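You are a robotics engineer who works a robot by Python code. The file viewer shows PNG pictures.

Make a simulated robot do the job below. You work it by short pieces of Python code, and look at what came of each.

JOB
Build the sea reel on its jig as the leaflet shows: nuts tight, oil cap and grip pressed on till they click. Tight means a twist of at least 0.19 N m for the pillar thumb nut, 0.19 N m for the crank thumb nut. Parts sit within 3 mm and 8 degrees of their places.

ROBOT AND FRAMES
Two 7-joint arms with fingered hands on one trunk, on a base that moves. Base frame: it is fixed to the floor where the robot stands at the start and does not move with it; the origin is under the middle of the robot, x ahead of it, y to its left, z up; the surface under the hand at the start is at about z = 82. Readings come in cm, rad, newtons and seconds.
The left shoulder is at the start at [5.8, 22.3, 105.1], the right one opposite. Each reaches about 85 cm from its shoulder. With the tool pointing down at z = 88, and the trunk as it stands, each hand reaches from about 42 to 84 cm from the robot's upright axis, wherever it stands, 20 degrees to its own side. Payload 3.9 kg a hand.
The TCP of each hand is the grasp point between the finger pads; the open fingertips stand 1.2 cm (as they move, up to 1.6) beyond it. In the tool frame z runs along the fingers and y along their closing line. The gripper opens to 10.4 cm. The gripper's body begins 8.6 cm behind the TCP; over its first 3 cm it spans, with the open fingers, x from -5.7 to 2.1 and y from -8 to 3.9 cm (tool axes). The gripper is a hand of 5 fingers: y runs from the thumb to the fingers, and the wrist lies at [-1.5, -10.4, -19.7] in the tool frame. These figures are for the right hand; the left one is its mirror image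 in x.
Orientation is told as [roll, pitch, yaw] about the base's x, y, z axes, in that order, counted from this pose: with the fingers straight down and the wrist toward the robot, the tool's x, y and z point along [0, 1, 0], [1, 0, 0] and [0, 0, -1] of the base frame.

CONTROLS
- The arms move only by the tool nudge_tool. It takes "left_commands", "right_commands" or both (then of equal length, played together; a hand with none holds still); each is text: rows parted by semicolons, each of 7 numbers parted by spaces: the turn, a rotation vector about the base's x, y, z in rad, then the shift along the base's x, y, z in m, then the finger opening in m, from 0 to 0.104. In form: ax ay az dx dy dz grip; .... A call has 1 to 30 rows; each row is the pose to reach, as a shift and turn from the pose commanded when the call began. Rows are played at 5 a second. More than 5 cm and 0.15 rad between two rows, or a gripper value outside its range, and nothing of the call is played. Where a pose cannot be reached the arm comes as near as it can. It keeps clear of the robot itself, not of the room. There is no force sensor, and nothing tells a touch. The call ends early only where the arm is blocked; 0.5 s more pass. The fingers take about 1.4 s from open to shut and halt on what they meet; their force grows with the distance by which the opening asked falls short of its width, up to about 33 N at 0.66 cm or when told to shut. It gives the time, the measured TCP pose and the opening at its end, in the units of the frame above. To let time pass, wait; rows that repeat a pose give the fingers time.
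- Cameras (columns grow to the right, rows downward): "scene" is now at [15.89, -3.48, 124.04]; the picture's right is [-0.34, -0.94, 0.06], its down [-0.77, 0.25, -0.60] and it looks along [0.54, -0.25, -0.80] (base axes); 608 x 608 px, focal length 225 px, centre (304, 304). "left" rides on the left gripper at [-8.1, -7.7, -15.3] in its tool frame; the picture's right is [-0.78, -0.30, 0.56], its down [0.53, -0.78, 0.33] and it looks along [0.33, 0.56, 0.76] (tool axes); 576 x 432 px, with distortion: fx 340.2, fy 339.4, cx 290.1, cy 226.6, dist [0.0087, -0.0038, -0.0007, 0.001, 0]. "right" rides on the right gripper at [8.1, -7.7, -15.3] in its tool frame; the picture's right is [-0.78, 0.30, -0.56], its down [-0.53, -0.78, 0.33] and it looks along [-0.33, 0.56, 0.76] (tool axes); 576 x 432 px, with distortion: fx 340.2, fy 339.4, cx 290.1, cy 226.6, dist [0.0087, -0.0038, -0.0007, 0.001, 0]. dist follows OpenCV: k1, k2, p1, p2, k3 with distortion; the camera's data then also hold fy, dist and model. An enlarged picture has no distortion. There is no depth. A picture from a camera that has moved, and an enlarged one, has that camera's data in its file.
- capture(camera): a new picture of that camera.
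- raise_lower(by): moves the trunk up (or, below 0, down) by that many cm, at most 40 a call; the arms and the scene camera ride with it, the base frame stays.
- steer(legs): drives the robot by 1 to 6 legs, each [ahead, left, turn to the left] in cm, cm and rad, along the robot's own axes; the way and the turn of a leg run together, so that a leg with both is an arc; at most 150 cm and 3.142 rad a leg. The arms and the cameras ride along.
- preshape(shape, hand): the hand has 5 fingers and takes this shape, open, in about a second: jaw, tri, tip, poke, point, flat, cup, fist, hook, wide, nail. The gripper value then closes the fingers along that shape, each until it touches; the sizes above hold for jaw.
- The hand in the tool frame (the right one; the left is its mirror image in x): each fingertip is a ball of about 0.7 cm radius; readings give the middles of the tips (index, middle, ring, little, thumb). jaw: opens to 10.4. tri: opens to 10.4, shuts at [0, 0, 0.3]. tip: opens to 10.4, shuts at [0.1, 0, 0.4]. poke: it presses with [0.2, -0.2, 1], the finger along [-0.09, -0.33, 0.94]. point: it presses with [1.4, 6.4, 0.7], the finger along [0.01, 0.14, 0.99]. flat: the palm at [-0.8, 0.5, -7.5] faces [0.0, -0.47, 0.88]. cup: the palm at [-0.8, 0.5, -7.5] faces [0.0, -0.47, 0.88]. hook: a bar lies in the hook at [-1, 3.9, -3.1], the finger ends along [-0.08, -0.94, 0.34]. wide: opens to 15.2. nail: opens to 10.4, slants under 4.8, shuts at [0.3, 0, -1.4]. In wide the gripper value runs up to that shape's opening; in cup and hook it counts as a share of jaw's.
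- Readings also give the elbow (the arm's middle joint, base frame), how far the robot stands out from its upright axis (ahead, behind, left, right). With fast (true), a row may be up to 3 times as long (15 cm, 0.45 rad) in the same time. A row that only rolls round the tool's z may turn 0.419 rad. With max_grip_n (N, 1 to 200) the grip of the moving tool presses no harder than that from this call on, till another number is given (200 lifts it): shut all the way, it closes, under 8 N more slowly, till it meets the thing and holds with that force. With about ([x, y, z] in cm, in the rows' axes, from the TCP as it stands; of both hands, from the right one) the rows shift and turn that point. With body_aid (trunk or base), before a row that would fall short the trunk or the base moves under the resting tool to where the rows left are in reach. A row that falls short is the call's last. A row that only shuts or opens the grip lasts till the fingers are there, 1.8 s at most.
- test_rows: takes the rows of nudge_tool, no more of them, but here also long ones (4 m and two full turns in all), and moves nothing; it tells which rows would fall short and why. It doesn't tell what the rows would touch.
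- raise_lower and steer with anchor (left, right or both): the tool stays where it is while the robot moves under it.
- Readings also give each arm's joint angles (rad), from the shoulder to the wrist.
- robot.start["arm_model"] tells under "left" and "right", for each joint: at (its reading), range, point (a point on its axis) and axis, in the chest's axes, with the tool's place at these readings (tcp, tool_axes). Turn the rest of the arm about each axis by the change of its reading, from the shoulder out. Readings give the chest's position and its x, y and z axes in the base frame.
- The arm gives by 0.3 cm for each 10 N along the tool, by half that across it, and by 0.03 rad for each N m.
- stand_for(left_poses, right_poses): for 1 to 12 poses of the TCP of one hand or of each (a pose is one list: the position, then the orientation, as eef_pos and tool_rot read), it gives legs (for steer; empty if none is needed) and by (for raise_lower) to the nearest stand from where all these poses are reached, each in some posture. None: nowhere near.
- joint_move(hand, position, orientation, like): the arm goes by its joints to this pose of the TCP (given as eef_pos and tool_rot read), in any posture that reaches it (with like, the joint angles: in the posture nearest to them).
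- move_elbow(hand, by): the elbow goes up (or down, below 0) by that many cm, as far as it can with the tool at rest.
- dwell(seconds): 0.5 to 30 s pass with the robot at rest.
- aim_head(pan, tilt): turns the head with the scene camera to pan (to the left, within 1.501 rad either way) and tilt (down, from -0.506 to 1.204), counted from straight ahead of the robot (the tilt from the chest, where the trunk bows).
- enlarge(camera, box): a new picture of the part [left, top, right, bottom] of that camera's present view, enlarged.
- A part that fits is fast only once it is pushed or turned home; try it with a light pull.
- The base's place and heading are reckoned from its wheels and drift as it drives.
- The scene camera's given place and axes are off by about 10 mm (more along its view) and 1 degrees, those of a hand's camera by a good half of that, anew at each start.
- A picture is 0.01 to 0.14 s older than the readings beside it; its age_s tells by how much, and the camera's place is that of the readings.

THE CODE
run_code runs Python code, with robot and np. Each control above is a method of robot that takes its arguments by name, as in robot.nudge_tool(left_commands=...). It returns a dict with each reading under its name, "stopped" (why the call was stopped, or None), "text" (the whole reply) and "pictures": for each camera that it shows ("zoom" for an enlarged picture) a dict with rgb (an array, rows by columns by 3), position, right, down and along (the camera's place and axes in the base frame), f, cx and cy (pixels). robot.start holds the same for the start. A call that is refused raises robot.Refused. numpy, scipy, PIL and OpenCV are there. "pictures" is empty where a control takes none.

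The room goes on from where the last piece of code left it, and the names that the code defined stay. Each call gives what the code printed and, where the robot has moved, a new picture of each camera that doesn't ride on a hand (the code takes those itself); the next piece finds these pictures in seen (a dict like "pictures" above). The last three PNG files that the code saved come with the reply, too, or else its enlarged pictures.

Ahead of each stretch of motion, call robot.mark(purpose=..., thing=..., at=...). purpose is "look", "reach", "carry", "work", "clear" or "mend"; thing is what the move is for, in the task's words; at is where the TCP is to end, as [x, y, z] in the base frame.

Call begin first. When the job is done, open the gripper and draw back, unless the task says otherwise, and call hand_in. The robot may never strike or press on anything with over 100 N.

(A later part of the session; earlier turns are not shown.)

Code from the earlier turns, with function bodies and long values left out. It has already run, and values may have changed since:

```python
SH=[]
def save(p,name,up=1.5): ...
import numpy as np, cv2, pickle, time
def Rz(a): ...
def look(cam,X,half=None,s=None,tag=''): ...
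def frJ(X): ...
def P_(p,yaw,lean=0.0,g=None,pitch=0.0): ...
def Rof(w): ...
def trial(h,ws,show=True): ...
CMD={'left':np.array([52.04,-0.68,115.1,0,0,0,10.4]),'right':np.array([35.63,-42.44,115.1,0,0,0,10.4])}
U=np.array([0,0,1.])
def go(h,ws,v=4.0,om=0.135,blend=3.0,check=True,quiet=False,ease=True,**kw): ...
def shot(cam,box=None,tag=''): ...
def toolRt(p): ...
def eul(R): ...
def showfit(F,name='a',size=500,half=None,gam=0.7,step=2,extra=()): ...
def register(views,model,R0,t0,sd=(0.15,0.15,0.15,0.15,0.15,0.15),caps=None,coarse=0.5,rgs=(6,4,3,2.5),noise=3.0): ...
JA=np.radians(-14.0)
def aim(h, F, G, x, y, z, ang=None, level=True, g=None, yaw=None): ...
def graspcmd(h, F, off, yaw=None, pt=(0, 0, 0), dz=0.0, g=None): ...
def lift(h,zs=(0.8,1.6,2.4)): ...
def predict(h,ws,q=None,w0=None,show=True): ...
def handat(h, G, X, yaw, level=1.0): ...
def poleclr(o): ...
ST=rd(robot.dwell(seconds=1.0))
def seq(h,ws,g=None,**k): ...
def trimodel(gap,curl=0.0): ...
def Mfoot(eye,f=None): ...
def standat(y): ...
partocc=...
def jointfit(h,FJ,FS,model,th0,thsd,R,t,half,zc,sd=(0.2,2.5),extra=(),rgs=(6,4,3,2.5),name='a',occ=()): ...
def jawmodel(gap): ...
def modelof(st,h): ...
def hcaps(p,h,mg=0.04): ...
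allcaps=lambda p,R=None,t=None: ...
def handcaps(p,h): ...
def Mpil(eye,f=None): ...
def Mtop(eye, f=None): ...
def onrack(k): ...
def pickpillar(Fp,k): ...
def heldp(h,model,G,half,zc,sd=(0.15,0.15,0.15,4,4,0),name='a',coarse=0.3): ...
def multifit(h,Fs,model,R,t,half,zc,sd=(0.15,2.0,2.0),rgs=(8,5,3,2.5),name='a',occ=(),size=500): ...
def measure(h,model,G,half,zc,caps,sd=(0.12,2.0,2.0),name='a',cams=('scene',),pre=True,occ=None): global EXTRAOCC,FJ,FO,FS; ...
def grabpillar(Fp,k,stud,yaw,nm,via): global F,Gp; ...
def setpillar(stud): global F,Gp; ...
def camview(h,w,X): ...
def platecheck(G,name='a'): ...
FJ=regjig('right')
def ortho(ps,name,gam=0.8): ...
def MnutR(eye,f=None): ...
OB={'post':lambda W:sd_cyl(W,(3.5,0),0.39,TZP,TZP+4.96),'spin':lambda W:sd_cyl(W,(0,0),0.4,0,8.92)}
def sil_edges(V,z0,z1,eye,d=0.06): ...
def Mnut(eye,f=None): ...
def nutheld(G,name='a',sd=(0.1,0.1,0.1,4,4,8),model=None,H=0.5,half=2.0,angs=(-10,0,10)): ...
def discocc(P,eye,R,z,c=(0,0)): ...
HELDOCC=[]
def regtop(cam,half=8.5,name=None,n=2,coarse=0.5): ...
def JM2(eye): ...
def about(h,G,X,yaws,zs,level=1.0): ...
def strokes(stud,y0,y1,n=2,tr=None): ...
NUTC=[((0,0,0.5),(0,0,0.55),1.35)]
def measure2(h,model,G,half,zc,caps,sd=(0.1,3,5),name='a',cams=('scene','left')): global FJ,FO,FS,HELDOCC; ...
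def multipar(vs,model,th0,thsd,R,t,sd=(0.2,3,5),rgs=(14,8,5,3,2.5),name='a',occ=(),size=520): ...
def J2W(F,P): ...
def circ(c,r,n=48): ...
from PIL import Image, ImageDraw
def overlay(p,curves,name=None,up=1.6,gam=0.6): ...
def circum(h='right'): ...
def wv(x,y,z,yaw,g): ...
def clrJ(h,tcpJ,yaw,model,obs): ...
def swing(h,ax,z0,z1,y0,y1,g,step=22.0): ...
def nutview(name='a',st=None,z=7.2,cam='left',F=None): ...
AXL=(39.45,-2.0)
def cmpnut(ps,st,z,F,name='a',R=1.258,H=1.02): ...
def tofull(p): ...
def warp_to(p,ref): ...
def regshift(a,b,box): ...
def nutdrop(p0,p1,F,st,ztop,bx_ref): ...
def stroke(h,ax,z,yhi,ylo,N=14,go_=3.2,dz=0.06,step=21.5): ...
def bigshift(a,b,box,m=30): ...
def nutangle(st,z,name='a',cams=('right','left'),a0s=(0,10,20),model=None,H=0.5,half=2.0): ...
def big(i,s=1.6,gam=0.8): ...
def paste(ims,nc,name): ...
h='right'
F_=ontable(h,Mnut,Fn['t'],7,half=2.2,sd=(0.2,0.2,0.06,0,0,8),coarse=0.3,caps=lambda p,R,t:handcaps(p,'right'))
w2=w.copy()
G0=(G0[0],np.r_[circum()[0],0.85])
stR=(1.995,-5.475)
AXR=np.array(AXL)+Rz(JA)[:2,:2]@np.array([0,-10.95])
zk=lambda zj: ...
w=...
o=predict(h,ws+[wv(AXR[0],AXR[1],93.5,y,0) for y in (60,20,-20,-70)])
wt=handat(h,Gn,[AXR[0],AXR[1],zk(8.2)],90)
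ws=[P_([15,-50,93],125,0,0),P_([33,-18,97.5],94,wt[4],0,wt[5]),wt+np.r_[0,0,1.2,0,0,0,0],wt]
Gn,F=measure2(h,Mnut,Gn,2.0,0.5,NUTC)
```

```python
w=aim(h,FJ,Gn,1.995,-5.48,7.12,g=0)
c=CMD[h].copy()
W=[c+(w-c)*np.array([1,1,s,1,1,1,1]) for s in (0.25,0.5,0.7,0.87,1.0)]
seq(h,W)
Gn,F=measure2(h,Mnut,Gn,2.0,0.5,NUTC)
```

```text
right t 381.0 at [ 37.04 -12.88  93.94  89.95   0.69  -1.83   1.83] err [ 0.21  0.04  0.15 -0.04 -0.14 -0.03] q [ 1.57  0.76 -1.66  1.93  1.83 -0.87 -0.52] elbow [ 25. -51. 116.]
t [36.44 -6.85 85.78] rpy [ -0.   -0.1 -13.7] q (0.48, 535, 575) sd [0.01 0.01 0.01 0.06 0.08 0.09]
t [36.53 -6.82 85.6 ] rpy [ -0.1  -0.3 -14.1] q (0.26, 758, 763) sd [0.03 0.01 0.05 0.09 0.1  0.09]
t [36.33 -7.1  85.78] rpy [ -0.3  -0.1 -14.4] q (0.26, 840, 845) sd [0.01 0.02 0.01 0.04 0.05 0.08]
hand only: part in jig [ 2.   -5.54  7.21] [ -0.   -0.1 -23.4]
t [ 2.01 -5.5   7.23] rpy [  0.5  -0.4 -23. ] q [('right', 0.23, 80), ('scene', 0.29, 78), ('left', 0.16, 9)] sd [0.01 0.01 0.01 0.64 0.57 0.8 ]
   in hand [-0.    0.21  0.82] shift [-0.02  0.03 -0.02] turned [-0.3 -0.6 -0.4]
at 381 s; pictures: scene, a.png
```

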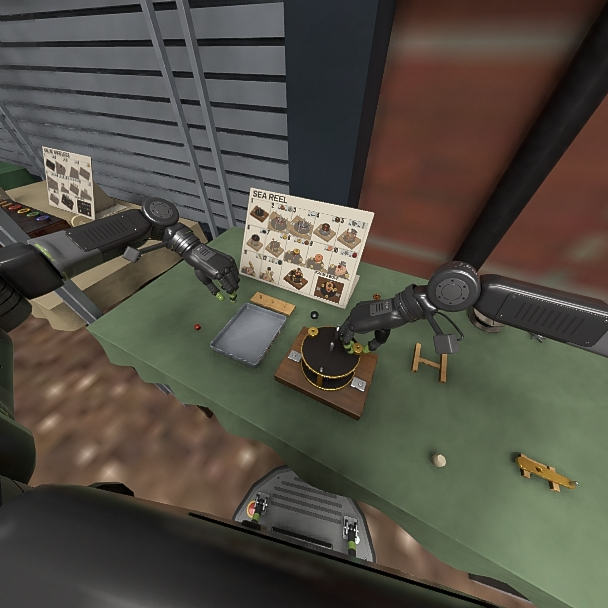

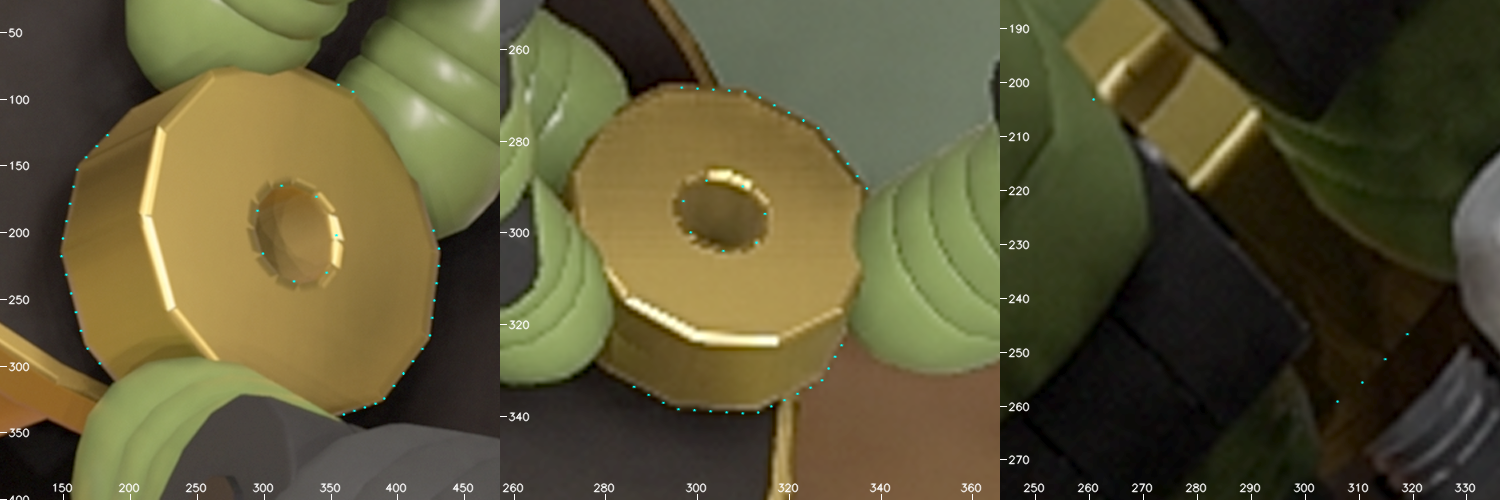

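```python
c0=CMD[h].copy(); Xn=c0[:3]+Rof(c0)@Gn[1]; print(Xn)
robot.mark(purpose='work',thing='pillar thumb nut',at=[float(x) for x in c0[:3]])
yaws=[84]+list(np.linspace(84,-80,10)[1:])
zs=list(Xn[2]-0.08-np.linspace(0,0.08,10))
ws=about(h,Gn,Xn,yaws,zs)
seq(h,ws)
print(circum(),ST['right_fingertips'])
Gn,F=measure2(h,Mnut,Gn,2.0,0.5,NUTC)
Rt,tt=toolRt(FJ['views'][0]); print('axis',tt+Rt@np.r_[circum()[0],0.4])
```

```text
[ 36.816 -12.684  92.969]
right t 383.7 at [ 36.81 -12.4   93.86 -80.39   1.72  -1.95   1.83] err [ 0.05  0.06  0.23 -0.37  0.31 -0.28] q [ 1.96  0.   -2.07  1.76  1.75 -1.7   3.02] elbow [ 31. -29. 128.]
(array([-0.031,  0.129]), np.float64(1.743055292307654), np.float64(0.42333333333333334)) [[0.82, 1.65, 0.44], [-0.95, 1.61, 0.45], [-2.51, -0.4, -6.48], [-3.73, -0.64, -7.1], [0.09, -1.61, 0.38]]
t [36.35 -6.88 85.79] rpy [  0.2   0.1 -14.1] q (0.35, 346, 364) sd [0.01 0.02 0.02 0.12 0.08 0.25]
t [36.51 -6.79 85.68] rpy [ -0.1  -0.3 -14.1] q (0.25, 695, 716) sd [0.03 0.01 0.05 0.09 0.1  0.09]
t [36.33 -7.   85.6 ] rpy [ -0.3  -0.  -14.4] q (0.27, 857, 860) sd [0.01 0.02 0.01 0.04 0.05 0.08]
hand only: part in jig [ 1.98 -5.54  7.2 ] [  0.2   0.5 167.1]
t [ 2.01 -5.53  7.19] rpy [  1.6   0.  168.4] q [('right', 0.32, 87), ('scene', 0.26, 32), ('left', 1.13, 42)] sd [0.01 0.01 0.01 0.58 0.57 0.78]
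   in hand [0.03 0.2  0.83] shift [ 0.03 -0.    0.01] turned [-0.8 -1.2 -1.4]
axis [ 36.881 -12.672  93.395]
at 384 s; pictures: scene, a.png
```

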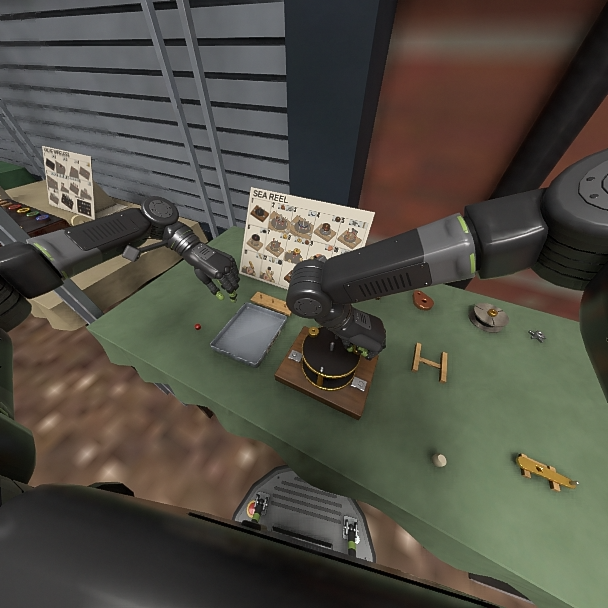

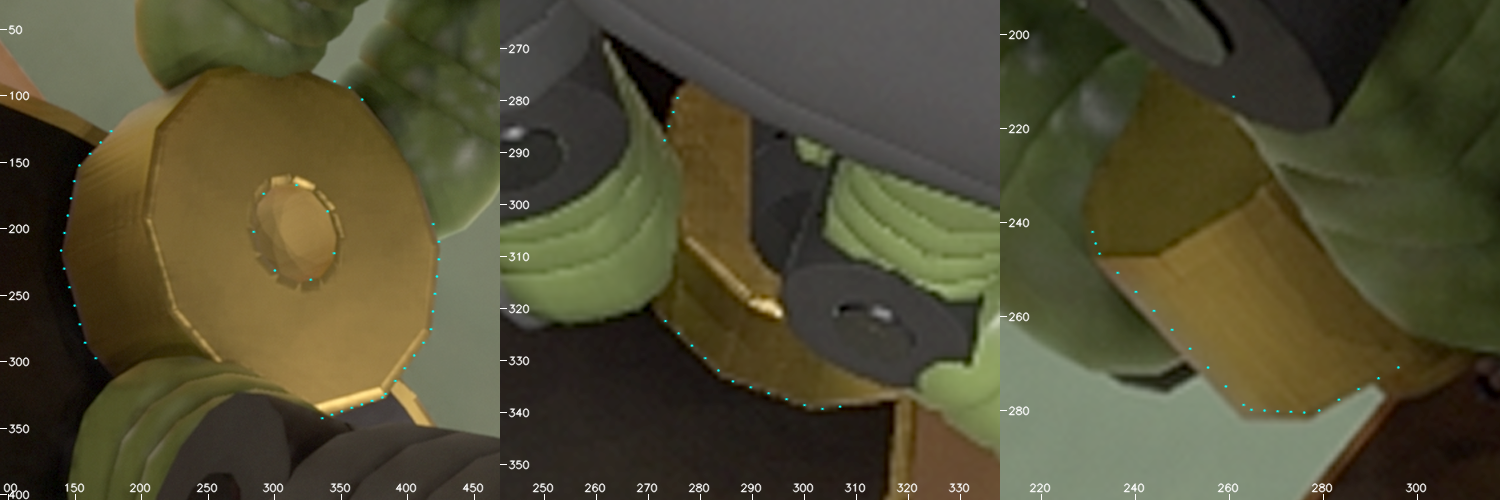

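```python
AXR=(36.78,-12.68)
def drag(h='right'):
    T=np.array(ST[h+'_fingertips']); e=np.array(ST[h+'_eef_pos'])-CMD[h][:3]
    return round(float(T[4,0]),2),e.round(2)
def nutz(st,z):
    global HELDOCC
    HELDOCC=partocc(np.eye(3),np.array([st[0],st[1],z]),NUTC)
    Fs={'right':regtop('right')}; HELDOCC=[]
    G,F=multifit('right',Fs,MnutR,np.eye(3),np.array([st[0],st[1],z]),2.0,0.5,sd=(0.03,0.3,1),name='a',occ=())
    return F['t']
zn=7.19
# first regrip also brings the tool upright
c=CMD[h].copy(); w1=c.copy(); w1[2]+=0.15; w1[6]=3.2
W=[w1,wv(AXR[0],AXR[1],93.7,-74,3.2)]+swing(h,AXR,93.7,93.7,-74,90,3.2,step=23)+[wv(AXR[0],AXR[1],93.7,90,0)]+swing(h,AXR,93.7,93.64,90,-80,0,step=21.5)
seq(h,W,max_grip_n=14); zn-=0.047; print(2,drag(),circum())
for k in range(3,6):
    stroke(h,AXR,93.7-(7.2-zn),90,-80); zn-=0.047
    d=drag(); print(k,d,circum())
    if abs(d[0])>0.3 or np.hypot(*d[1][:2])>0.4: break
G2,F=measure2(h,MnutR,(Gn[0],np.r_[circum()[0],0.87]),2.0,0.5,NUTC); print(zn)
```

```text
right t 390.4 at [ 37.07 -12.66  93.73 -80.33  -0.06  -0.17   1.82] err [ 0.29  0.02  0.09 -0.33 -0.06 -0.17] q [ 1.89  0.07 -1.98  1.76  1.7  -1.78  3.  ] elbow [ 32. -31. 126.]
2 (0.15, array([0.29, 0.02, 0.09])) (array([-0.031,  0.008]), np.float64(1.7375707373292695), np.float64(0.3833333333333333))
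right t 398.0 at [ 36.93 -12.59  93.57 -80.21   0.29  -0.4    1.78] err [ 0.15  0.09 -0.01 -0.21  0.29 -0.4 ] q [ 1.86  0.07 -1.97  1.76  1.66 -1.8   3.  ] elbow [ 32. -31. 125.]
3 (0.05, array([ 0.15,  0.09, -0.01])) (array([-0.015, -0.004]), np.float64(1.756729246477488), np.float64(0.35000000000000003))
right t 405.5 at [ 37.13 -12.68  93.6  -80.27   0.06  -0.34   1.62] err [ 0.35  0.    0.06 -0.27  0.06 -0.34] q [ 1.87  0.07 -1.97  1.76  1.68 -1.8   3.  ] elbow [ 32. -31. 125.]
4 (0.13, array([0.35, 0.  , 0.06])) (array([-0.083, -0.057]), np.float64(1.7162119488507919), np.float64(0.35000000000000003))
right t 413.4 at [ 36.92 -12.72  93.55 -79.98   0.    -0.4    1.84] err [ 0.14 -0.04  0.06  0.02  0.   -0.4 ] q [ 1.84  0.08 -1.97  1.76  1.66 -1.8   3.  ] elbow [ 32. -31. 125.]
5 (0.04, array([ 0.14, -0.04,  0.06])) (array([ 0.108, -0.044]), np.float64(1.757584339785106), np.float64(0.3333333333333333))
t [36.33 -6.89 85.65] rpy [  0.   -0.  -14.2] q (0.32, 320, 367) sd [0.01 0.02 0.02 0.12 0.08 0.24]
t [36.59 -6.8  86.42] rpy [ -0.   -0.5 -14.1] q (0.26, 721, 738) sd [0.03 0.01 0.05 0.09 0.1  0.1 ]
t [36.39 -7.02 85.76] rpy [ -0.4  -0.2 -14.4] q (0.29, 845, 849) sd [0.01 0.02 0.01 0.04 0.05 0.08]
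hand only: part in jig [ 2.14 -5.42  6.95] [  1.1  -2.5 168.8]
t [ 2.06 -5.45  6.96] rpy [ -0.6  -2.3 168.7] q [('right', 0.64, 67), ('scene', 0.68, 46), ('left', 0.89, 40)] sd [0.01 0.01 0.01 0.59 0.5  4.98]
   in hand [ 0.03 -0.04  0.86] shift [-0.08 -0.   -0.01] turned [1.3 1.1 0.2]
7.002000000000002
at 413 s; pictures: scene, a.png
```

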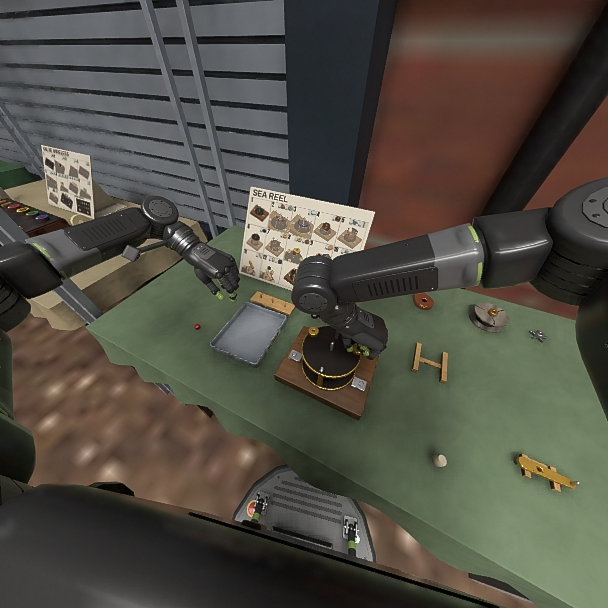

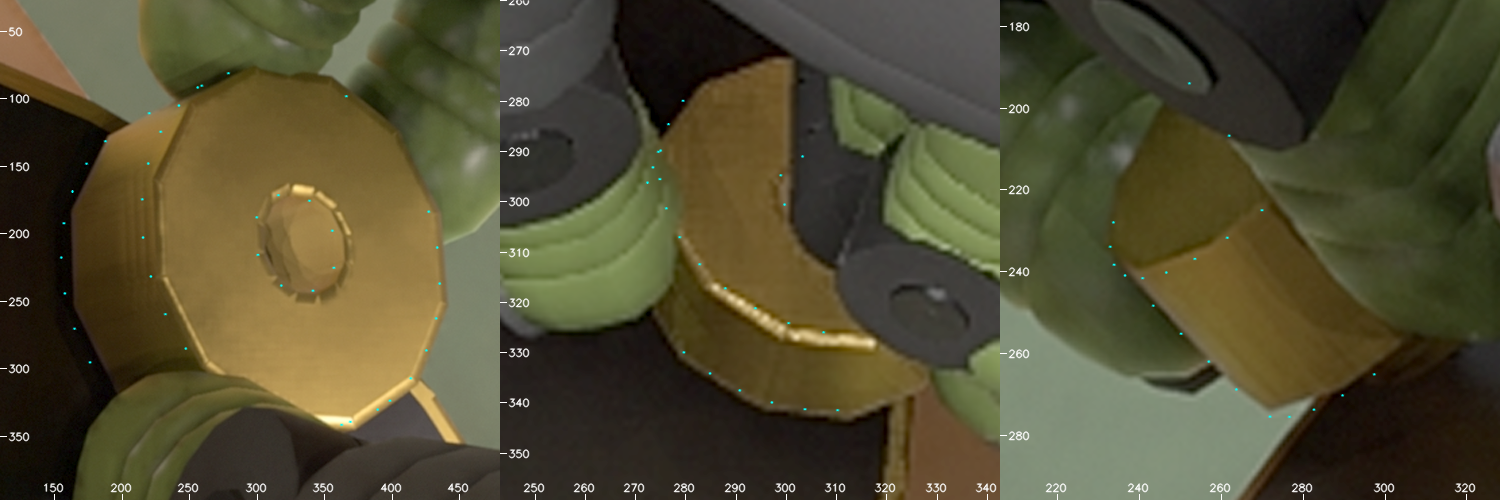

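```python
for k in range(6,9):
    stroke(h,AXR,93.7-(7.2-zn),90,-80); zn-=0.047
    d=drag(); print(k,d,circum())
    if abs(d[0])>0.3 or np.hypot(*d[1][:2])>0.45: break
def nutangle(st,z,name='a',cams=('right','scene'),a0s=(0,10,20),model=None,H=0.5,half=2.0,hand='right',sd=(0.08,0.7,8)):
    global HELDOCC
    model=model or Mnut
    HELDOCC=partocc(np.eye(3),np.array([st[0],st[1],z]),NUTC)
    Fs={c:regtop(c) for c in cams}; HELDOCC=[]
    best=None
    for a0 in a0s:
        G,F=multifit(hand,Fs,model,Rz(np.radians(a0)),np.array([st[0],st[1],z]),half,H,sd=sd,name=name+str(a0),occ=())
        sc=sum(q[1]*q[2] for q in F['q'])/sum(q[2] for q in F['q'])
        if best is None or sc<best[0]: best=(sc,F,a0)
    import os
    for a0 in a0s:
        if a0==best[2]: Image.open(name+str(a0)+'.png').save(name+'.png')
    for a0 in a0s: os.remove(name+str(a0)+'.png')
    print('NUT',best[1]['t'].round(2),eul(best[1]['R']).round(1))
    return best[1]
F=nutangle(stR,zn,cams=('right','left')); print(zn)
```

```text
right t 420.9 at [ 36.77 -12.61  93.52 -80.16  -0.06  -0.34   1.41] err [-0.01  0.07  0.08 -0.16 -0.06 -0.34] q [ 1.87  0.07 -1.98  1.76  1.68 -1.79  3.  ] elbow [ 32. -31. 125.]
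6 (0.04, array([-0.01,  0.07,  0.08])) (array([0.176, 0.001]), np.float64(1.3781060671196963), np.float64(0.2866666666666667))
right t 428.3 at [ 36.86 -12.68  93.41 -80.27  -0.06  -0.29   1.49] err [ 0.08  0.    0.02 -0.27 -0.06 -0.29] q [ 1.86  0.07 -1.98  1.76  1.67 -1.79  3.  ] elbow [ 32. -30. 125.]
7 (0.04, array([0.08, 0.  , 0.02])) (array([0.051, 0.022]), np.float64(1.392455742433262), np.float64(0.25333333333333335))
right t 436.3 at [ 36.86 -12.63  93.41 -80.44   0.11  -0.23   1.45] err [ 0.08  0.05  0.06 -0.44  0.11 -0.23] q [ 1.85  0.07 -1.97  1.75  1.66 -1.8   3.01] elbow [ 32. -31. 125.]
8 (0.04, array([0.08, 0.05, 0.06])) (array([0.02 , 0.073]), np.float64(1.443519841926136), np.float64(0.24))
t [36.26 -6.88 85.79] rpy [  0.1   0.1 -14.3] q (0.47, 325, 359) sd [0.01 0.02 0.02 0.12 0.09 0.21]
t [36.35 -7.06 85.74] rpy [ -0.4  -0.3 -14.5] q (0.5, 826, 846) sd [0.01 0.03 0.01 0.04 0.06 0.08]
t [ 2.1  -5.54  6.85] rpy [-0.3  0.5  3.4] q [('right', 0.26, 54), ('left', 0.36, 25)] sd [0.01 0.01 0.02 0.52 0.5  1.2 ]
t [ 2.09 -5.53  6.84] rpy [-0.2  0.3  5.7] q [('right', 0.34, 53), ('left', 0.51, 31)] sd [0.01 0.01 0.02 0.5  0.52 1.18]
t [ 2.09 -5.51  6.85] rpy [ 0.1  0.3 21.4] q [('right', 0.7, 52), ('left', 0.4, 45)] sd [0.01 0.01 0.01 0.53 0.5  1.44]
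NUT [ 2.1  -5.54  6.85] [-0.3  0.5  3.4]
6.861000000000002
at 436 s; pictures: scene, a.png
```

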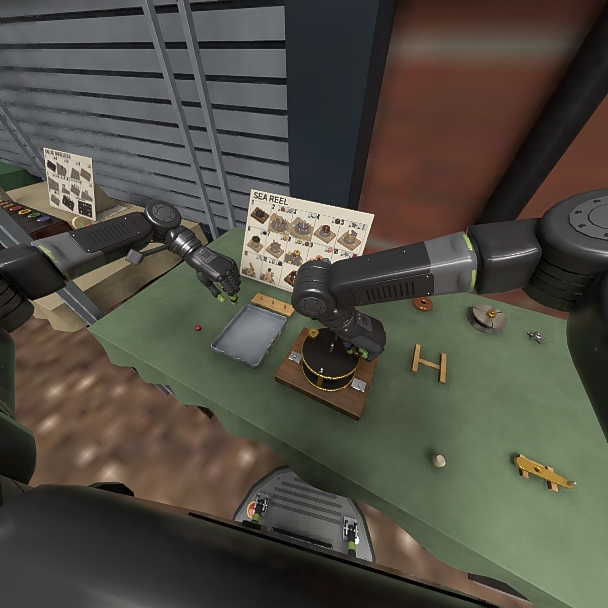

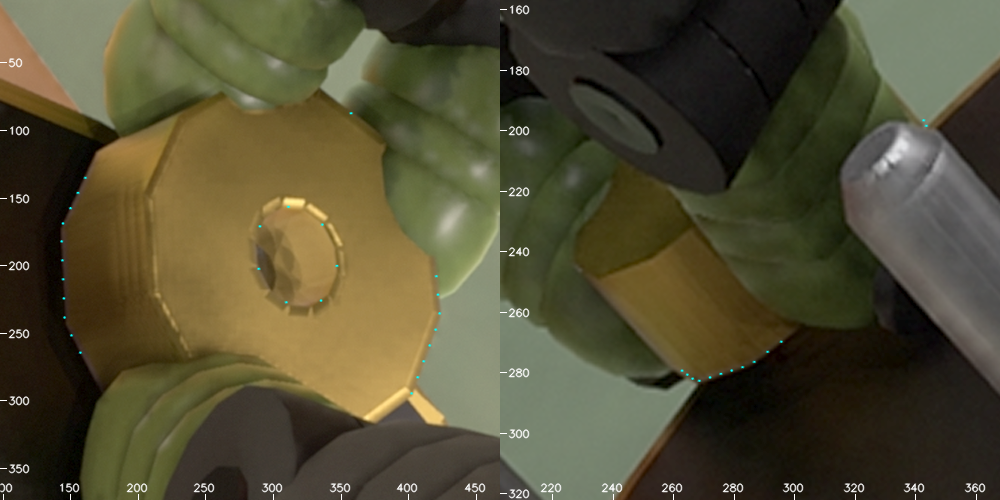

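```python
z=93.33
c=CMD[h].copy(); w1=c.copy(); w1[6]=3.3
seq(h,[w1]+swing(h,AXR,c[2],z,c[3],-25,3.3))
F0=nutangle(stR,6.85,cams=('right','scene','left'),name='a')
seq(h,[wv(AXR[0],AXR[1],z,-25,0)],max_grip_n=28)
print(circum(),drag())
Fa=regtop('right'); Ra,ta=toolRt(Fa['views'][0]); ya=eul(Fa['R'].T@Ra)[2]
seq(h,swing(h,AXR,z,z,-25,-45,0,step=5))
print(circum(),drag())
Fb=regtop('right'); Rb,tb=toolRt(Fb['views'][0]); print('hand turned',eul(Fb['R'].T@Rb)[2]-ya)
F1=nutangle(stR,6.85,cams=('right','scene','left'),name='b')
```

```text
right t 438.4 at [ 36.86 -12.74  93.44 -24.52  -0.4    0.06   3.19] err [ 0.08 -0.06  0.11  0.48 -0.4   0.06] q [ 1.94  0.23 -2.06  2.14  1.16 -1.5   2.38] elbow [ 31. -36. 128.]
t [36.27 -6.84 85.78] rpy [ -0.3   0.2 -14.3] q (0.27, 328, 342) sd [0.01 0.01 0.01 0.14 0.12 0.15]
t [36.53 -6.81 85.57] rpy [ -0.1  -0.5 -14.1] q (0.5, 695, 762) sd [0.03 0.01 0.06 0.09 0.1  0.1 ]
t [36.36 -7.03 85.53] rpy [ -0.4  -0.3 -14.5] q (0.47, 808, 830) sd [0.01 0.03 0.01 0.05 0.06 0.08]
t [ 2.15 -5.53  6.84] rpy [0.3 0.1 1.4] q [('right', 0.21, 168), ('scene', 0.5, 56), ('left', 0.53, 165)] sd [0.   0.01 0.01 0.25 0.29 0.55]
t [ 2.14 -5.53  6.83] rpy [0.1 0.1 5.2] q [('right', 0.36, 156), ('scene', 0.44, 56), ('left', 0.3, 167)] sd [0.   0.01 0.01 0.26 0.31 0.68]
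t [ 2.13 -5.53  6.83] rpy [ 0.3  0.  23.4] q [('right', 0.75, 150), ('scene', 0.43, 55), ('left', 0.35, 166)] sd [0.   0.01 0.01 0.26 0.32 0.67]
NUT [ 2.14 -5.53  6.83] [0.1 0.1 5.2]
right t 439.1 at [ 36.94 -12.61  93.38 -24.81  -0.23   0.11   2.43] err [ 0.16  0.07  0.05  0.19 -0.23  0.11] q [ 1.94  0.23 -2.06  2.14  1.16 -1.51  2.38] elbow [ 31. -36. 128.]
(array([0.471, 0.25 ]), np.float64(2.094129786334177), np.float64(0.39666666666666667)) (0.0, array([0.16, 0.07, 0.05]))
t [36.38 -6.88 85.71] rpy [ -0.1   0.1 -14.5] q (0.27, 361, 401) sd [0.01 0.01 0.01 0.14 0.12 0.15]
right t 440.3 at [ 36.68 -12.64  93.39 -44.92  -0.34   0.11   1.49] err [-0.1   0.04  0.06  0.08 -0.34  0.11] q [ 1.89  0.16 -2.    2.01  1.34 -1.66  2.62] elbow [ 32. -33. 126.]
(array([0.432, 0.203]), np.float64(1.495069502329108), np.float64(0.16)) (-0.3, array([-0.1 ,  0.04,  0.06]))
t [36.39 -6.92 85.67] rpy [  0.1   0.3 -14.3] q (0.55, 244, 298) sd [0.01 0.02 0.02 0.17 0.11 0.17]
hand turned -20.359953392442634
t [36.39 -6.92 85.67] rpy [  0.1   0.3 -14.4] q (0.64, 238, 274) sd [0.01 0.02 0.02 0.18 0.12 0.23]
t [36.53 -6.79 85.64] rpy [ -0.2  -0.5 -14.1] q (0.27, 671, 751) sd [0.03 0.01 0.06 0.09 0.1  0.1 ]
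t [36.36 -7.   85.61] rpy [ -0.3  -0.2 -14.6] q (0.38, 796, 842) sd [0.01 0.03 0.01 0.05 0.06 0.08]
t [ 2.02 -5.52  6.85] rpy [-0.2  0.4 -7.2] q [('right', 0.31, 53), ('scene', 0.44, 25), ('left', 0.58, 48)] sd [0.01 0.01 0.01 0.53 0.57 1.21]
t [ 2.03 -5.52  6.85] rpy [ 0.1  0.4 16.5] q [('right', 0.77, 53), ('scene', 0.6, 24), ('left', 0.57, 48)] sd [0.01 0.01 0.01 0.53 0.57 1.33]
t [ 2.02 -5.52  6.85] rpy [-0.   0.4 21.5] q [('right', 0.26, 54), ('scene', 0.51, 26), ('left', 0.72, 49)] sd [0.01 0.01 0.01 0.52 0.56 1.17]
NUT [ 2.02 -5.52  6.85] [-0.2  0.4 -7.2]
at 440 s; pictures: scene, a.png, b.png
```

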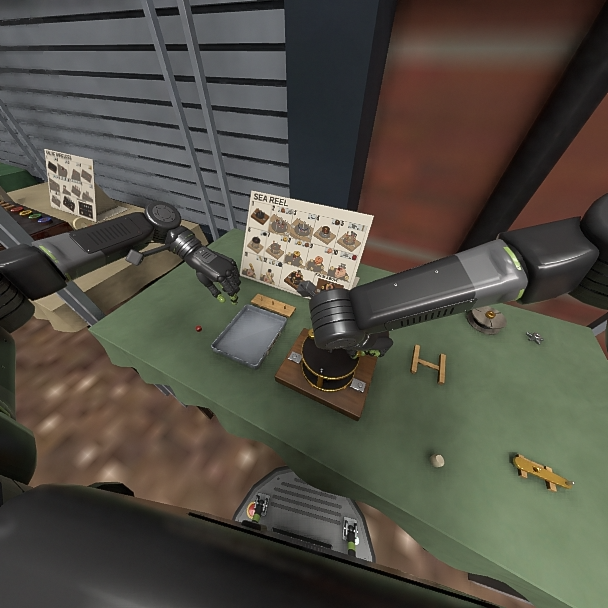

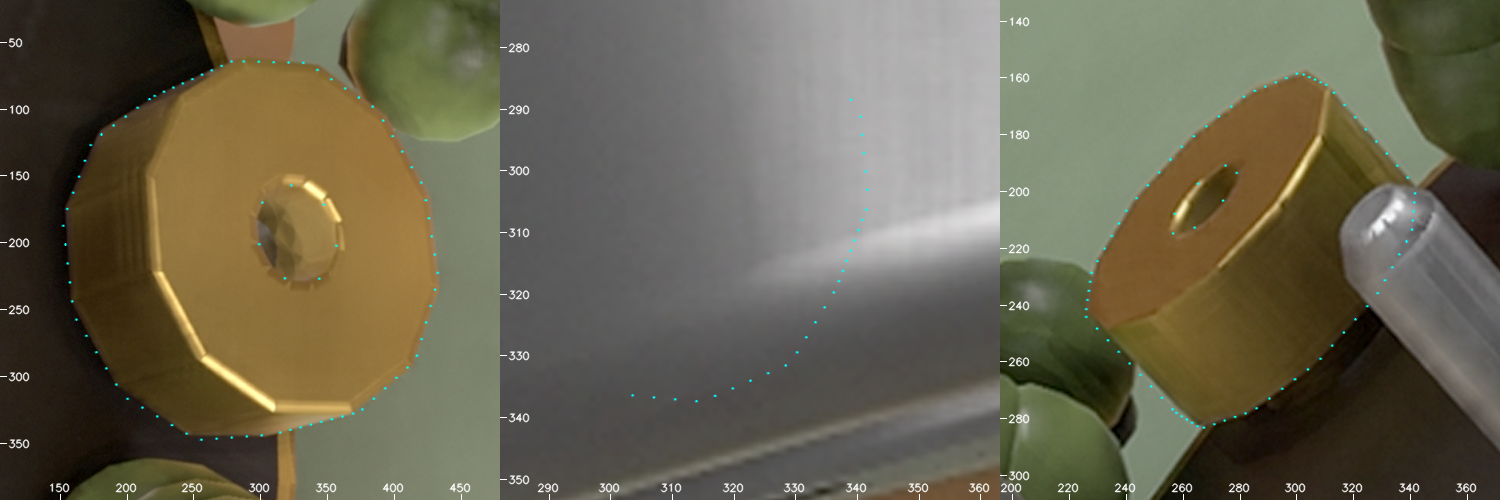

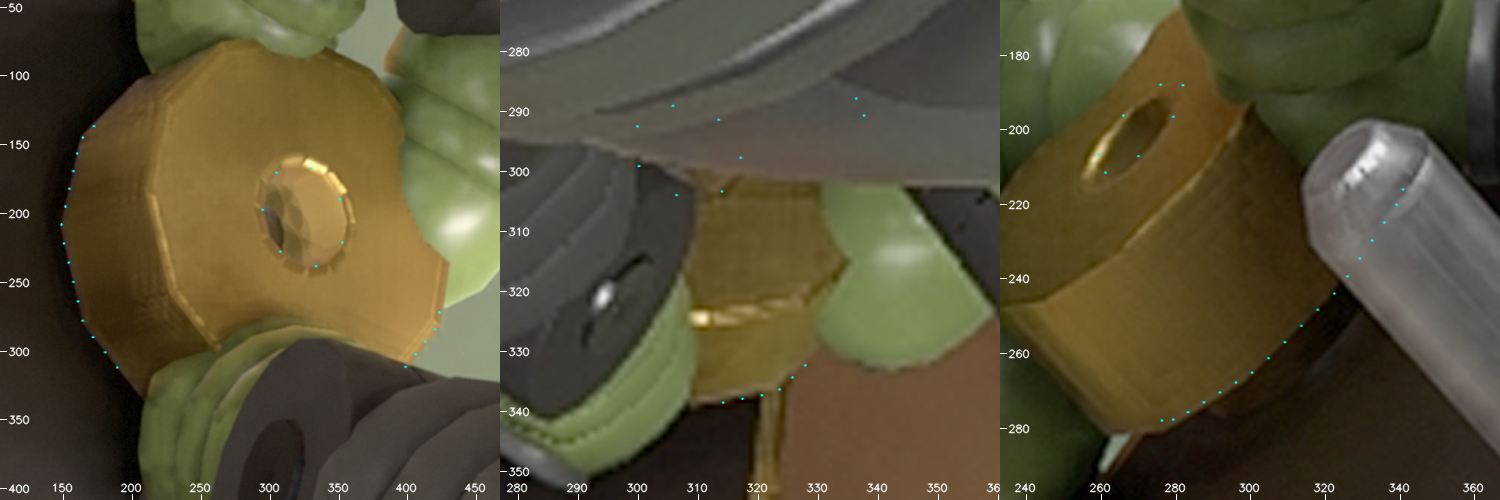

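```python
seq(h,swing(h,AXR,z,z,-45,-65,0,step=5))
print(circum(),drag(),ST['right_fingertips'])
F2=nutangle(stR,6.85,cams=('right','left'),name='a')
```

```text
right t 441.5 at [ 36.66 -12.66  93.28 -64.97  -0.06  -0.17   0.82] err [-0.12  0.02 -0.05  0.03 -0.06 -0.17] q [ 1.87  0.1  -1.98  1.88  1.53 -1.76  2.84] elbow [ 32. -32. 125.]
(array([0.135, 0.054]), np.float64(1.4174149497580937), np.float64(0.12)) (-1.19, array([-0.12,  0.02, -0.05])) [[0.88, 1.26, 0.3], [-1.24, 0.4, 0.11], [-2.48, -0.46, -6.68], [-3.65, -0.49, -7.14], [-1.19, -0.45, -0.05]]
t [36.33 -6.85 85.71] rpy [ -0.    0.1 -14. ] q (0.26, 267, 289) sd [0.01 0.02 0.02 0.18 0.09 0.29]
t [36.43 -7.01 85.67] rpy [ -0.3  -0.2 -14.5] q (0.45, 841, 845) sd [0.01 0.03 0.01 0.04 0.05 0.08]
t [ 2.06 -5.54  6.83] rpy [0.  0.2 0.8] q [('right', 0.05, 40), ('left', 0.28, 30)] sd [0.01 0.01 0.02 0.56 0.61 1.43]
t [ 2.05 -5.54  6.83] rpy [0.1 0.2 5.2] q [('right', 0.35, 40), ('left', 0.45, 31)] sd [0.01 0.01 0.02 0.54 0.62 1.57]
t [ 2.06 -5.54  6.83] rpy [ 0.1  0.2 29.8] q [('right', 0.2, 40), ('left', 0.26, 36)] sd [0.01 0.01 0.01 0.52 0.61 1.46]
NUT [ 2.06 -5.54  6.83] [0.  0.2 0.8]
at 441 s; pictures: scene, a.png
```

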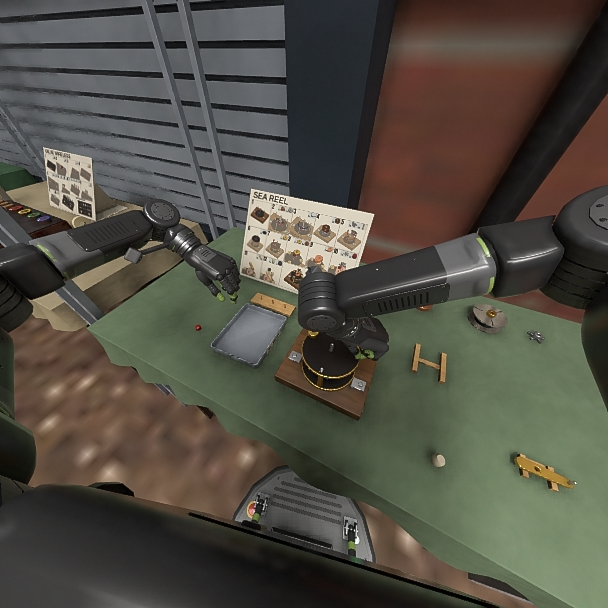

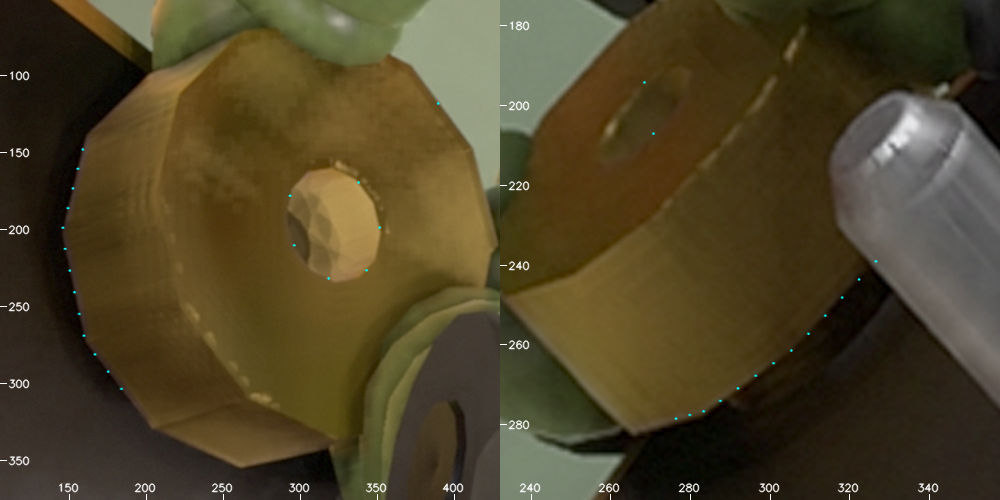

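```python
import io, contextlib
def quiet(f,*a,**k):
    with contextlib.redirect_stdout(io.StringIO()): return f(*a,**k)
def nutang(st,z,hand='right',model=None,name='a',H=0.5,half=2.0,per=30,caps_=None):
    global HELDOCC
    model=model or Mnut
    HELDOCC=partocc(np.eye(3),np.array([st[0],st[1],z]),caps_ or NUTC)
    Fj=quiet(regtop,hand); HELDOCC=[]
    X=Fj['t']+Fj['R']@np.array([st[0],st[1],z])
    p=look(hand,X+H*U,half=half); res=[]
    for a0 in np.arange(0,per,5):
        F=quiet(register,p,model,Fj['R']@Rz(np.radians(a0)),X,(0.1,0.1,0.05,0.5,0.5,6),caps=lambda p,R,t:handcaps(p,hand),coarse=0.2,rgs=(8,5,3,2.5,2.5))
        res.append((F['q'][0],eul(Fj['R'].T@F['R'])[2]%per,F))
    res.sort(key=lambda r:r[0]); F=res[0][2]; showfit(F,name)
    tj=Fj['R'].T@(F['t']-Fj['t'])
    print('nut',tj.round(2),'ang',[(round(r[1],1),r[0]) for r in res[:4]],F['q'])
    return res[0][1]
z=93.33
c=CMD[h].copy(); w1=c.copy(); w1[6]=3.3
seq(h,[w1]+swing(h,AXR,c[2],z,c[3],50,3.3),max_grip_n=20)
a=nutang(stR,6.84); A=[a]
seq(h,[wv(AXR[0],AXR[1],z,50,0)]*3)
print(circum(),ST['right_fingertips'])
y=50
for k in range(5):
    seq(h,swing(h,AXR,z,z,y,y-20,0,step=10)); y-=20
    a=nutang(stR,6.84); d=(a-A[-1]+25)%30-25; A.append(a)
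    print('  moved',round(d,1),circum(),drag())
    if d>-8 or abs(drag()[0])>0.7: break
```

```text
right t 444.1 at [ 36.82 -12.74  93.44  50.08  -0.17  -0.11   3.4 ] err [ 0.04 -0.06  0.11  0.08 -0.17 -0.11] q [ 2.07  0.57 -2.3   2.19  0.95 -0.53  1.1 ] elbow [ 26. -47. 130.]
t [ 37.02 -12.68  92.65] rpy [-0.2 -0.3  1.8] q (0.15, 166, 168) sd [0.02 0.   0.02 0.38 0.41 0.84]
nut [ 2.04 -5.51  6.84] ang [(np.float64(15.7), 0.15), (np.float64(14.1), 0.19), (np.float64(14.9), 0.22), (np.float64(15.1), 0.24)] (0.15, 166, 168)
right t 446.0 at [ 36.96 -12.75  93.35  49.85  -0.11   0.     1.76] err [ 0.18 -0.07  0.02 -0.15 -0.11  0.  ] q [ 2.07  0.57 -2.3   2.19  0.96 -0.53  1.11] elbow [ 26. -47. 130.]
(array([0.085, 0.06 ]), np.float64(1.662816748907142), np.float64(0.38666666666666666)) [[1.07, 1.4, 0.42], [-0.78, 1.48, 0.43], [-2.52, -0.77, -6.28], [-3.59, -0.68, -6.89], [-0.01, -1.6, 0.31]]
right t 446.8 at [ 36.93 -12.64  93.46  29.91   0.     0.17   1.59] err [ 0.15  0.04  0.13 -0.09  0.    0.17] q [ 1.97  0.56 -2.15  2.25  0.83 -0.89  1.5 ] elbow [ 27. -46. 127.]
t [ 37.07 -12.69  92.61] rpy [  0.   -0.3 -17.7] q (0.19, 74, 74) sd [0.03 0.01 0.03 0.45 0.45 1.32]
nut [ 2.02 -5.5   6.86] ang [(np.float64(26.2), 0.19), (np.float64(25.5), 0.2), (np.float64(25.9), 0.21), (np.float64(27.2), 0.25)] (0.19, 74, 74)
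  moved -19.5 (array([-0.113,  0.076]), np.float64(1.6796396711302441), np.float64(0.38999999999999996)) (-0.01, array([0.15, 0.04, 0.13]))
right t 447.7 at [ 36.9  -12.67  93.42   9.85   0.23  -0.29   1.29] err [ 0.12  0.01  0.09 -0.15  0.23 -0.29] q [ 1.96  0.46 -2.1   2.27  0.87 -1.18  1.87] elbow [ 29. -43. 127.]
t [ 37.05 -12.71  92.58] rpy [ 0.1 -0.6 -4.7] q (0.24, 45, 45) sd [0.03 0.02 0.04 0.46 0.48 1.91]
nut [ 2.07 -5.5   6.87] ang [(np.float64(9.1), 0.24), (np.float64(10.4), 0.24), (np.float64(8.3), 0.25), (np.float64(6.4), 0.42)] (0.24, 45, 45)
  moved -17.1 (array([0.015, 0.164]), np.float64(1.312366249119456), np.float64(0.26)) (-0.13, array([0.12, 0.01, 0.09]))
right t 448.5 at [ 36.92 -12.61  93.44  -9.97   0.11  -0.23   1.18] err [ 0.14  0.07  0.11  0.03  0.11 -0.23] q [ 1.92  0.34 -2.04  2.22  1.   -1.42  2.16] elbow [ 30. -39. 127.]
t [ 37.11 -12.69  92.67] rpy [ 0.  -0.   4.4] q (0.24, 53, 53) sd [0.02 0.02 0.04 0.46 0.48 1.69]
nut [ 2.08 -5.52  6.85] ang [(np.float64(18.9), 0.24), (np.float64(20.4), 0.24), (np.float64(19.7), 0.25), (np.float64(17.7), 0.26)] (0.24, 53, 53)
  moved -20.2 (array([0.02 , 0.067]), np.float64(1.3849001498635678), np.float64(0.27666666666666667)) (-0.13, array([0.14, 0.07, 0.11]))
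right t 449.4 at [ 36.87 -12.58  93.33 -29.97   0.11  -0.17   1.16] err [ 0.09  0.1   0.    0.03  0.11 -0.17] q [ 1.88  0.24 -1.99  2.12  1.18 -1.61  2.43] elbow [ 31. -36. 126.]
t [ 36.99 -12.67  92.56] rpy [ -0.1   0.2 -14.1] q (0.22, 47, 47) sd [0.01 0.03 0.04 0.46 0.47 1.94]
nut [ 2.1  -5.52  6.85] ang [(np.float64(0.5), 0.22), (np.float64(29.2), 0.23), (np.float64(29.9), 0.24), (np.float64(27.8), 0.29)] (0.22, 47, 47)
  moved -18.4 (array([0.013, 0.132]), np.float64(1.3383758599472808), np.float64(0.24)) (-0.12, array([0.09, 0.1 , 0.  ]))
right t 450.1 at [ 36.9  -12.55  93.32 -49.73   0.11  -0.11   1.11] err [ 0.12  0.13 -0.01  0.27  0.11 -0.11] q [ 1.84  0.17 -1.94  1.99  1.35 -1.76  2.66] elbow [ 32. -33. 125.]
t [ 37.04 -12.7   92.52] rpy [ 0.1 -0.  -4.6] q (0.22, 49, 49) sd [0.01 0.03 0.04 0.47 0.47 1.7 ]
nut [ 2.05 -5.52  6.85] ang [(np.float64(9.7), 0.22), (np.float64(10.9), 0.22), (np.float64(10.5), 0.23), (np.float64(12.7), 0.34)] (0.22, 49, 49)
  moved -20.9 (array([0.019, 0.077]), np.float64(1.3772857418318347), np.float64(0.22999999999999998)) (0.01, array([ 0.12,  0.13, -0.01]))
at 450 s; pictures: scene, a.png
```

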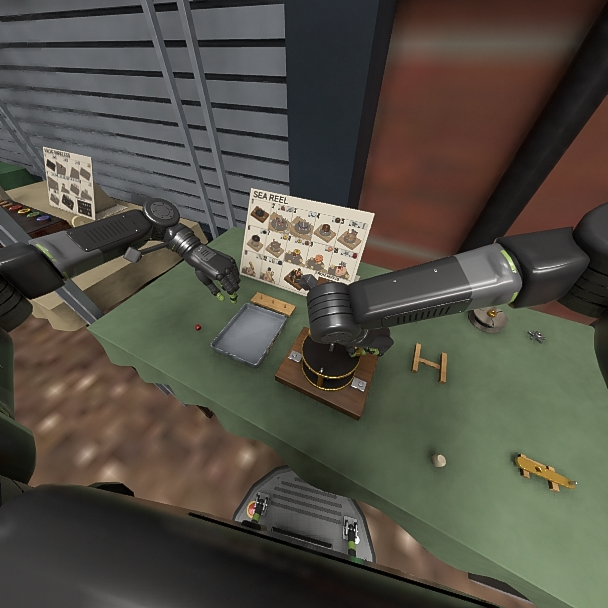

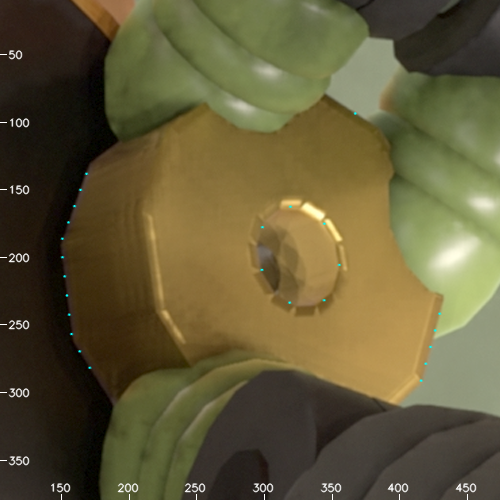

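```python
for k in range(1):
    seq(h,swing(h,AXR,z,z,y,y-25,0,step=10)); y-=25
    a=nutang(stR,6.84); d=(a-A[-1]+27)%30-27; A.append(a)
    print('  moved',round(d,1),circum(),drag(),ST['right_fingertips'])
pl=look('left',frJ([1.995,-5.475,0])*[1,1,0]+[0,0,92.7],half=2.4); save(pl,'b',2)
```

```text
right t 451.1 at [ 36.79 -12.53  93.37 -75.     0.17  -0.11   1.12] err [ 0.01  0.15  0.04 -0.    0.17 -0.11] q [ 1.83  0.09 -1.96  1.79  1.6  -1.81  2.95] elbow [ 32. -31. 124.]
t [ 36.96 -12.7   92.54] rpy [0.1 0.2 3.4] q (0.25, 49, 49) sd [0.02 0.03 0.04 0.48 0.47 1.79]
nut [ 2.09 -5.51  6.84] ang [(np.float64(17.5), 0.25), (np.float64(18.1), 0.27), (np.float64(15.6), 0.3), (np.float64(19.1), 0.31)] (0.25, 49, 49)
  moved -22.1 (array([0.044, 0.134]), np.float64(1.3170225565076812), np.float64(0.21999999999999997)) (-0.2, array([0.01, 0.15, 0.04])) [[0.87, 1.16, 0.3], [-0.99, 0.95, 0.18], [-2.52, -0.46, -6.6], [-3.67, -0.49, -7.12], [-0.2, -1.16, 0.18]]
at 451 s; pictures: scene, a.png, b.png
```

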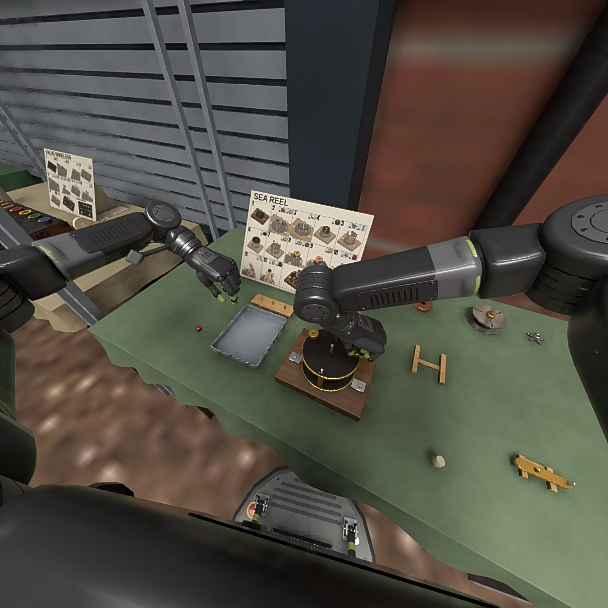

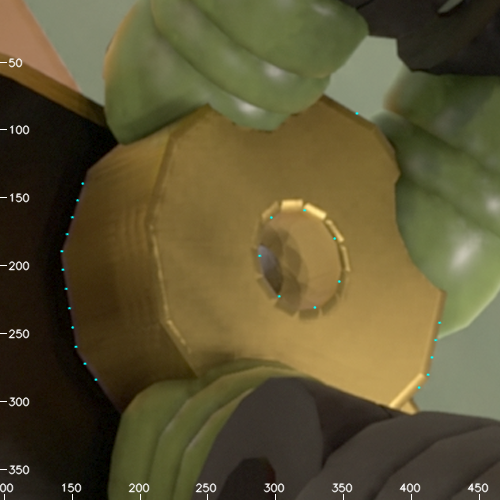

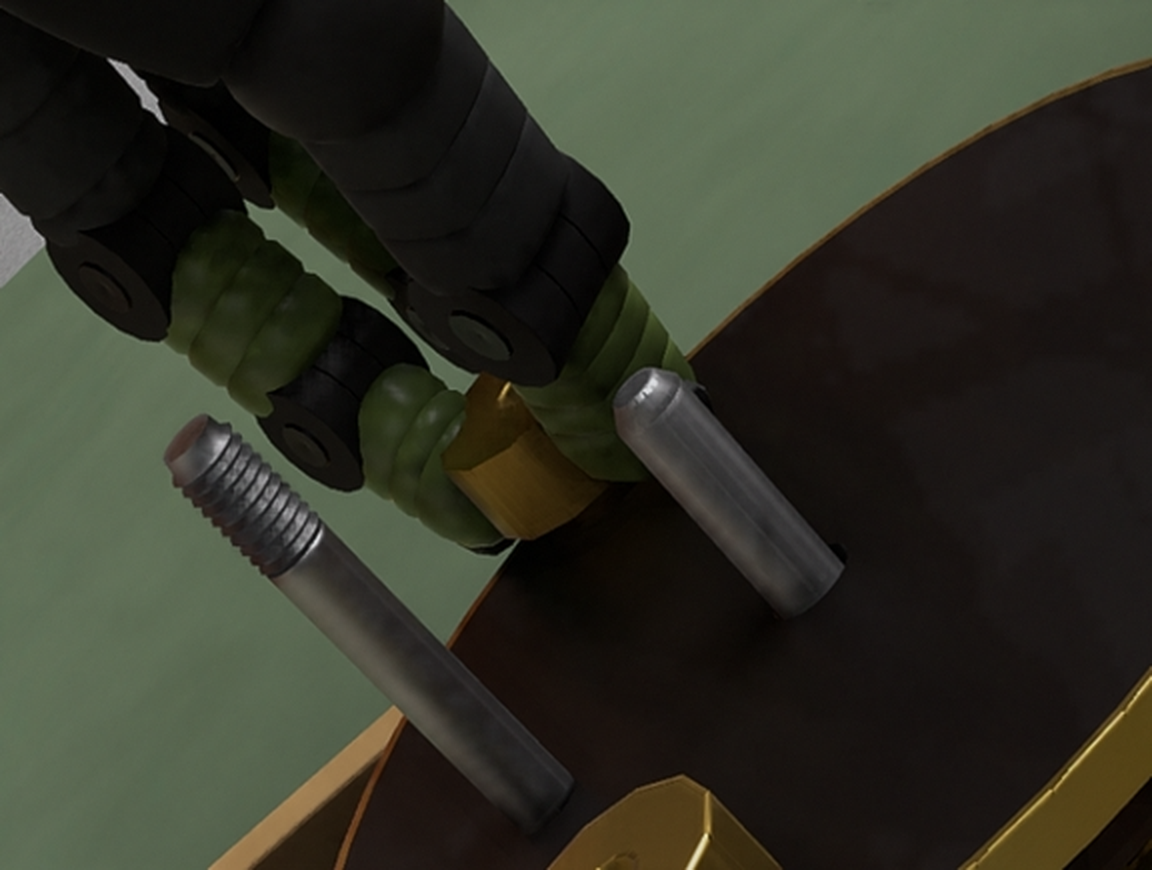

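```python
c=CMD[h].copy(); w1=c.copy(); w1[6]=3.3
z=93.42
seq(h,[w1]+swing(h,AXR,c[2],z,c[3],-25,3.3))
idx=[i for i,p in enumerate(SH) if p.get('cam')=='left' and isinstance(p.get('cmd'),dict) and abs(p['cmd']['right'][3]+25)<0.1 and p['cmd']['right'][6]>3 and p['st']['time_s']<440]
print(idx,[np.round(SH[i]['box']) for i in idx])
old=SH[idx[-1]]
new=shot('left',old['box'])
a=nutang(stR,6.84); print(A[-1],a); A.append(a)
b=warp_to(new,old)
W=Image.new('RGB',(1152,432)); W.paste(Image.fromarray((255*(old['rgb']/255.)**0.6).astype(np.uint8)),(0,0)); W.paste(Image.fromarray((255*(b/255.)**0.6).astype(np.uint8)),(576,0)); W.resize((1728,648),Image.LANCZOS).save('b.png')
```

```text
right t 453.4 at [ 37.   -12.75  93.43 -24.69  -0.4   -0.06   3.52] err [ 0.22 -0.07  0.01  0.31 -0.4  -0.06] q [ 1.93  0.24 -2.04  2.14  1.15 -1.53  2.37] elbow [ 31. -36. 127.]
[799, 800, 801, 802, 805, 808, 811] [array([193.,  34., 289., 106.]), array([193., 104., 289., 176.]), array([263.,  34., 359., 106.]), array([263., 104., 359., 176.]), array([200.,  46., 296., 118.]), array([200.,  46., 296., 118.]), array([200.,  46., 296., 118.])]
t [ 37.15 -12.76  92.53] rpy [-0.1  0.1  3.2] q (0.19, 168, 168) sd [0.01 0.02 0.02 0.41 0.38 0.81]
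nut [ 2.12 -5.51  6.85] ang [(np.float64(17.7), 0.19), (np.float64(18.3), 0.19), (np.float64(18.0), 0.24), (np.float64(18.1), 0.25)] (0.19, 168, 168)
17.525192709292597 17.670332551086837
at 453 s; pictures: scene, a.png, b.png
```

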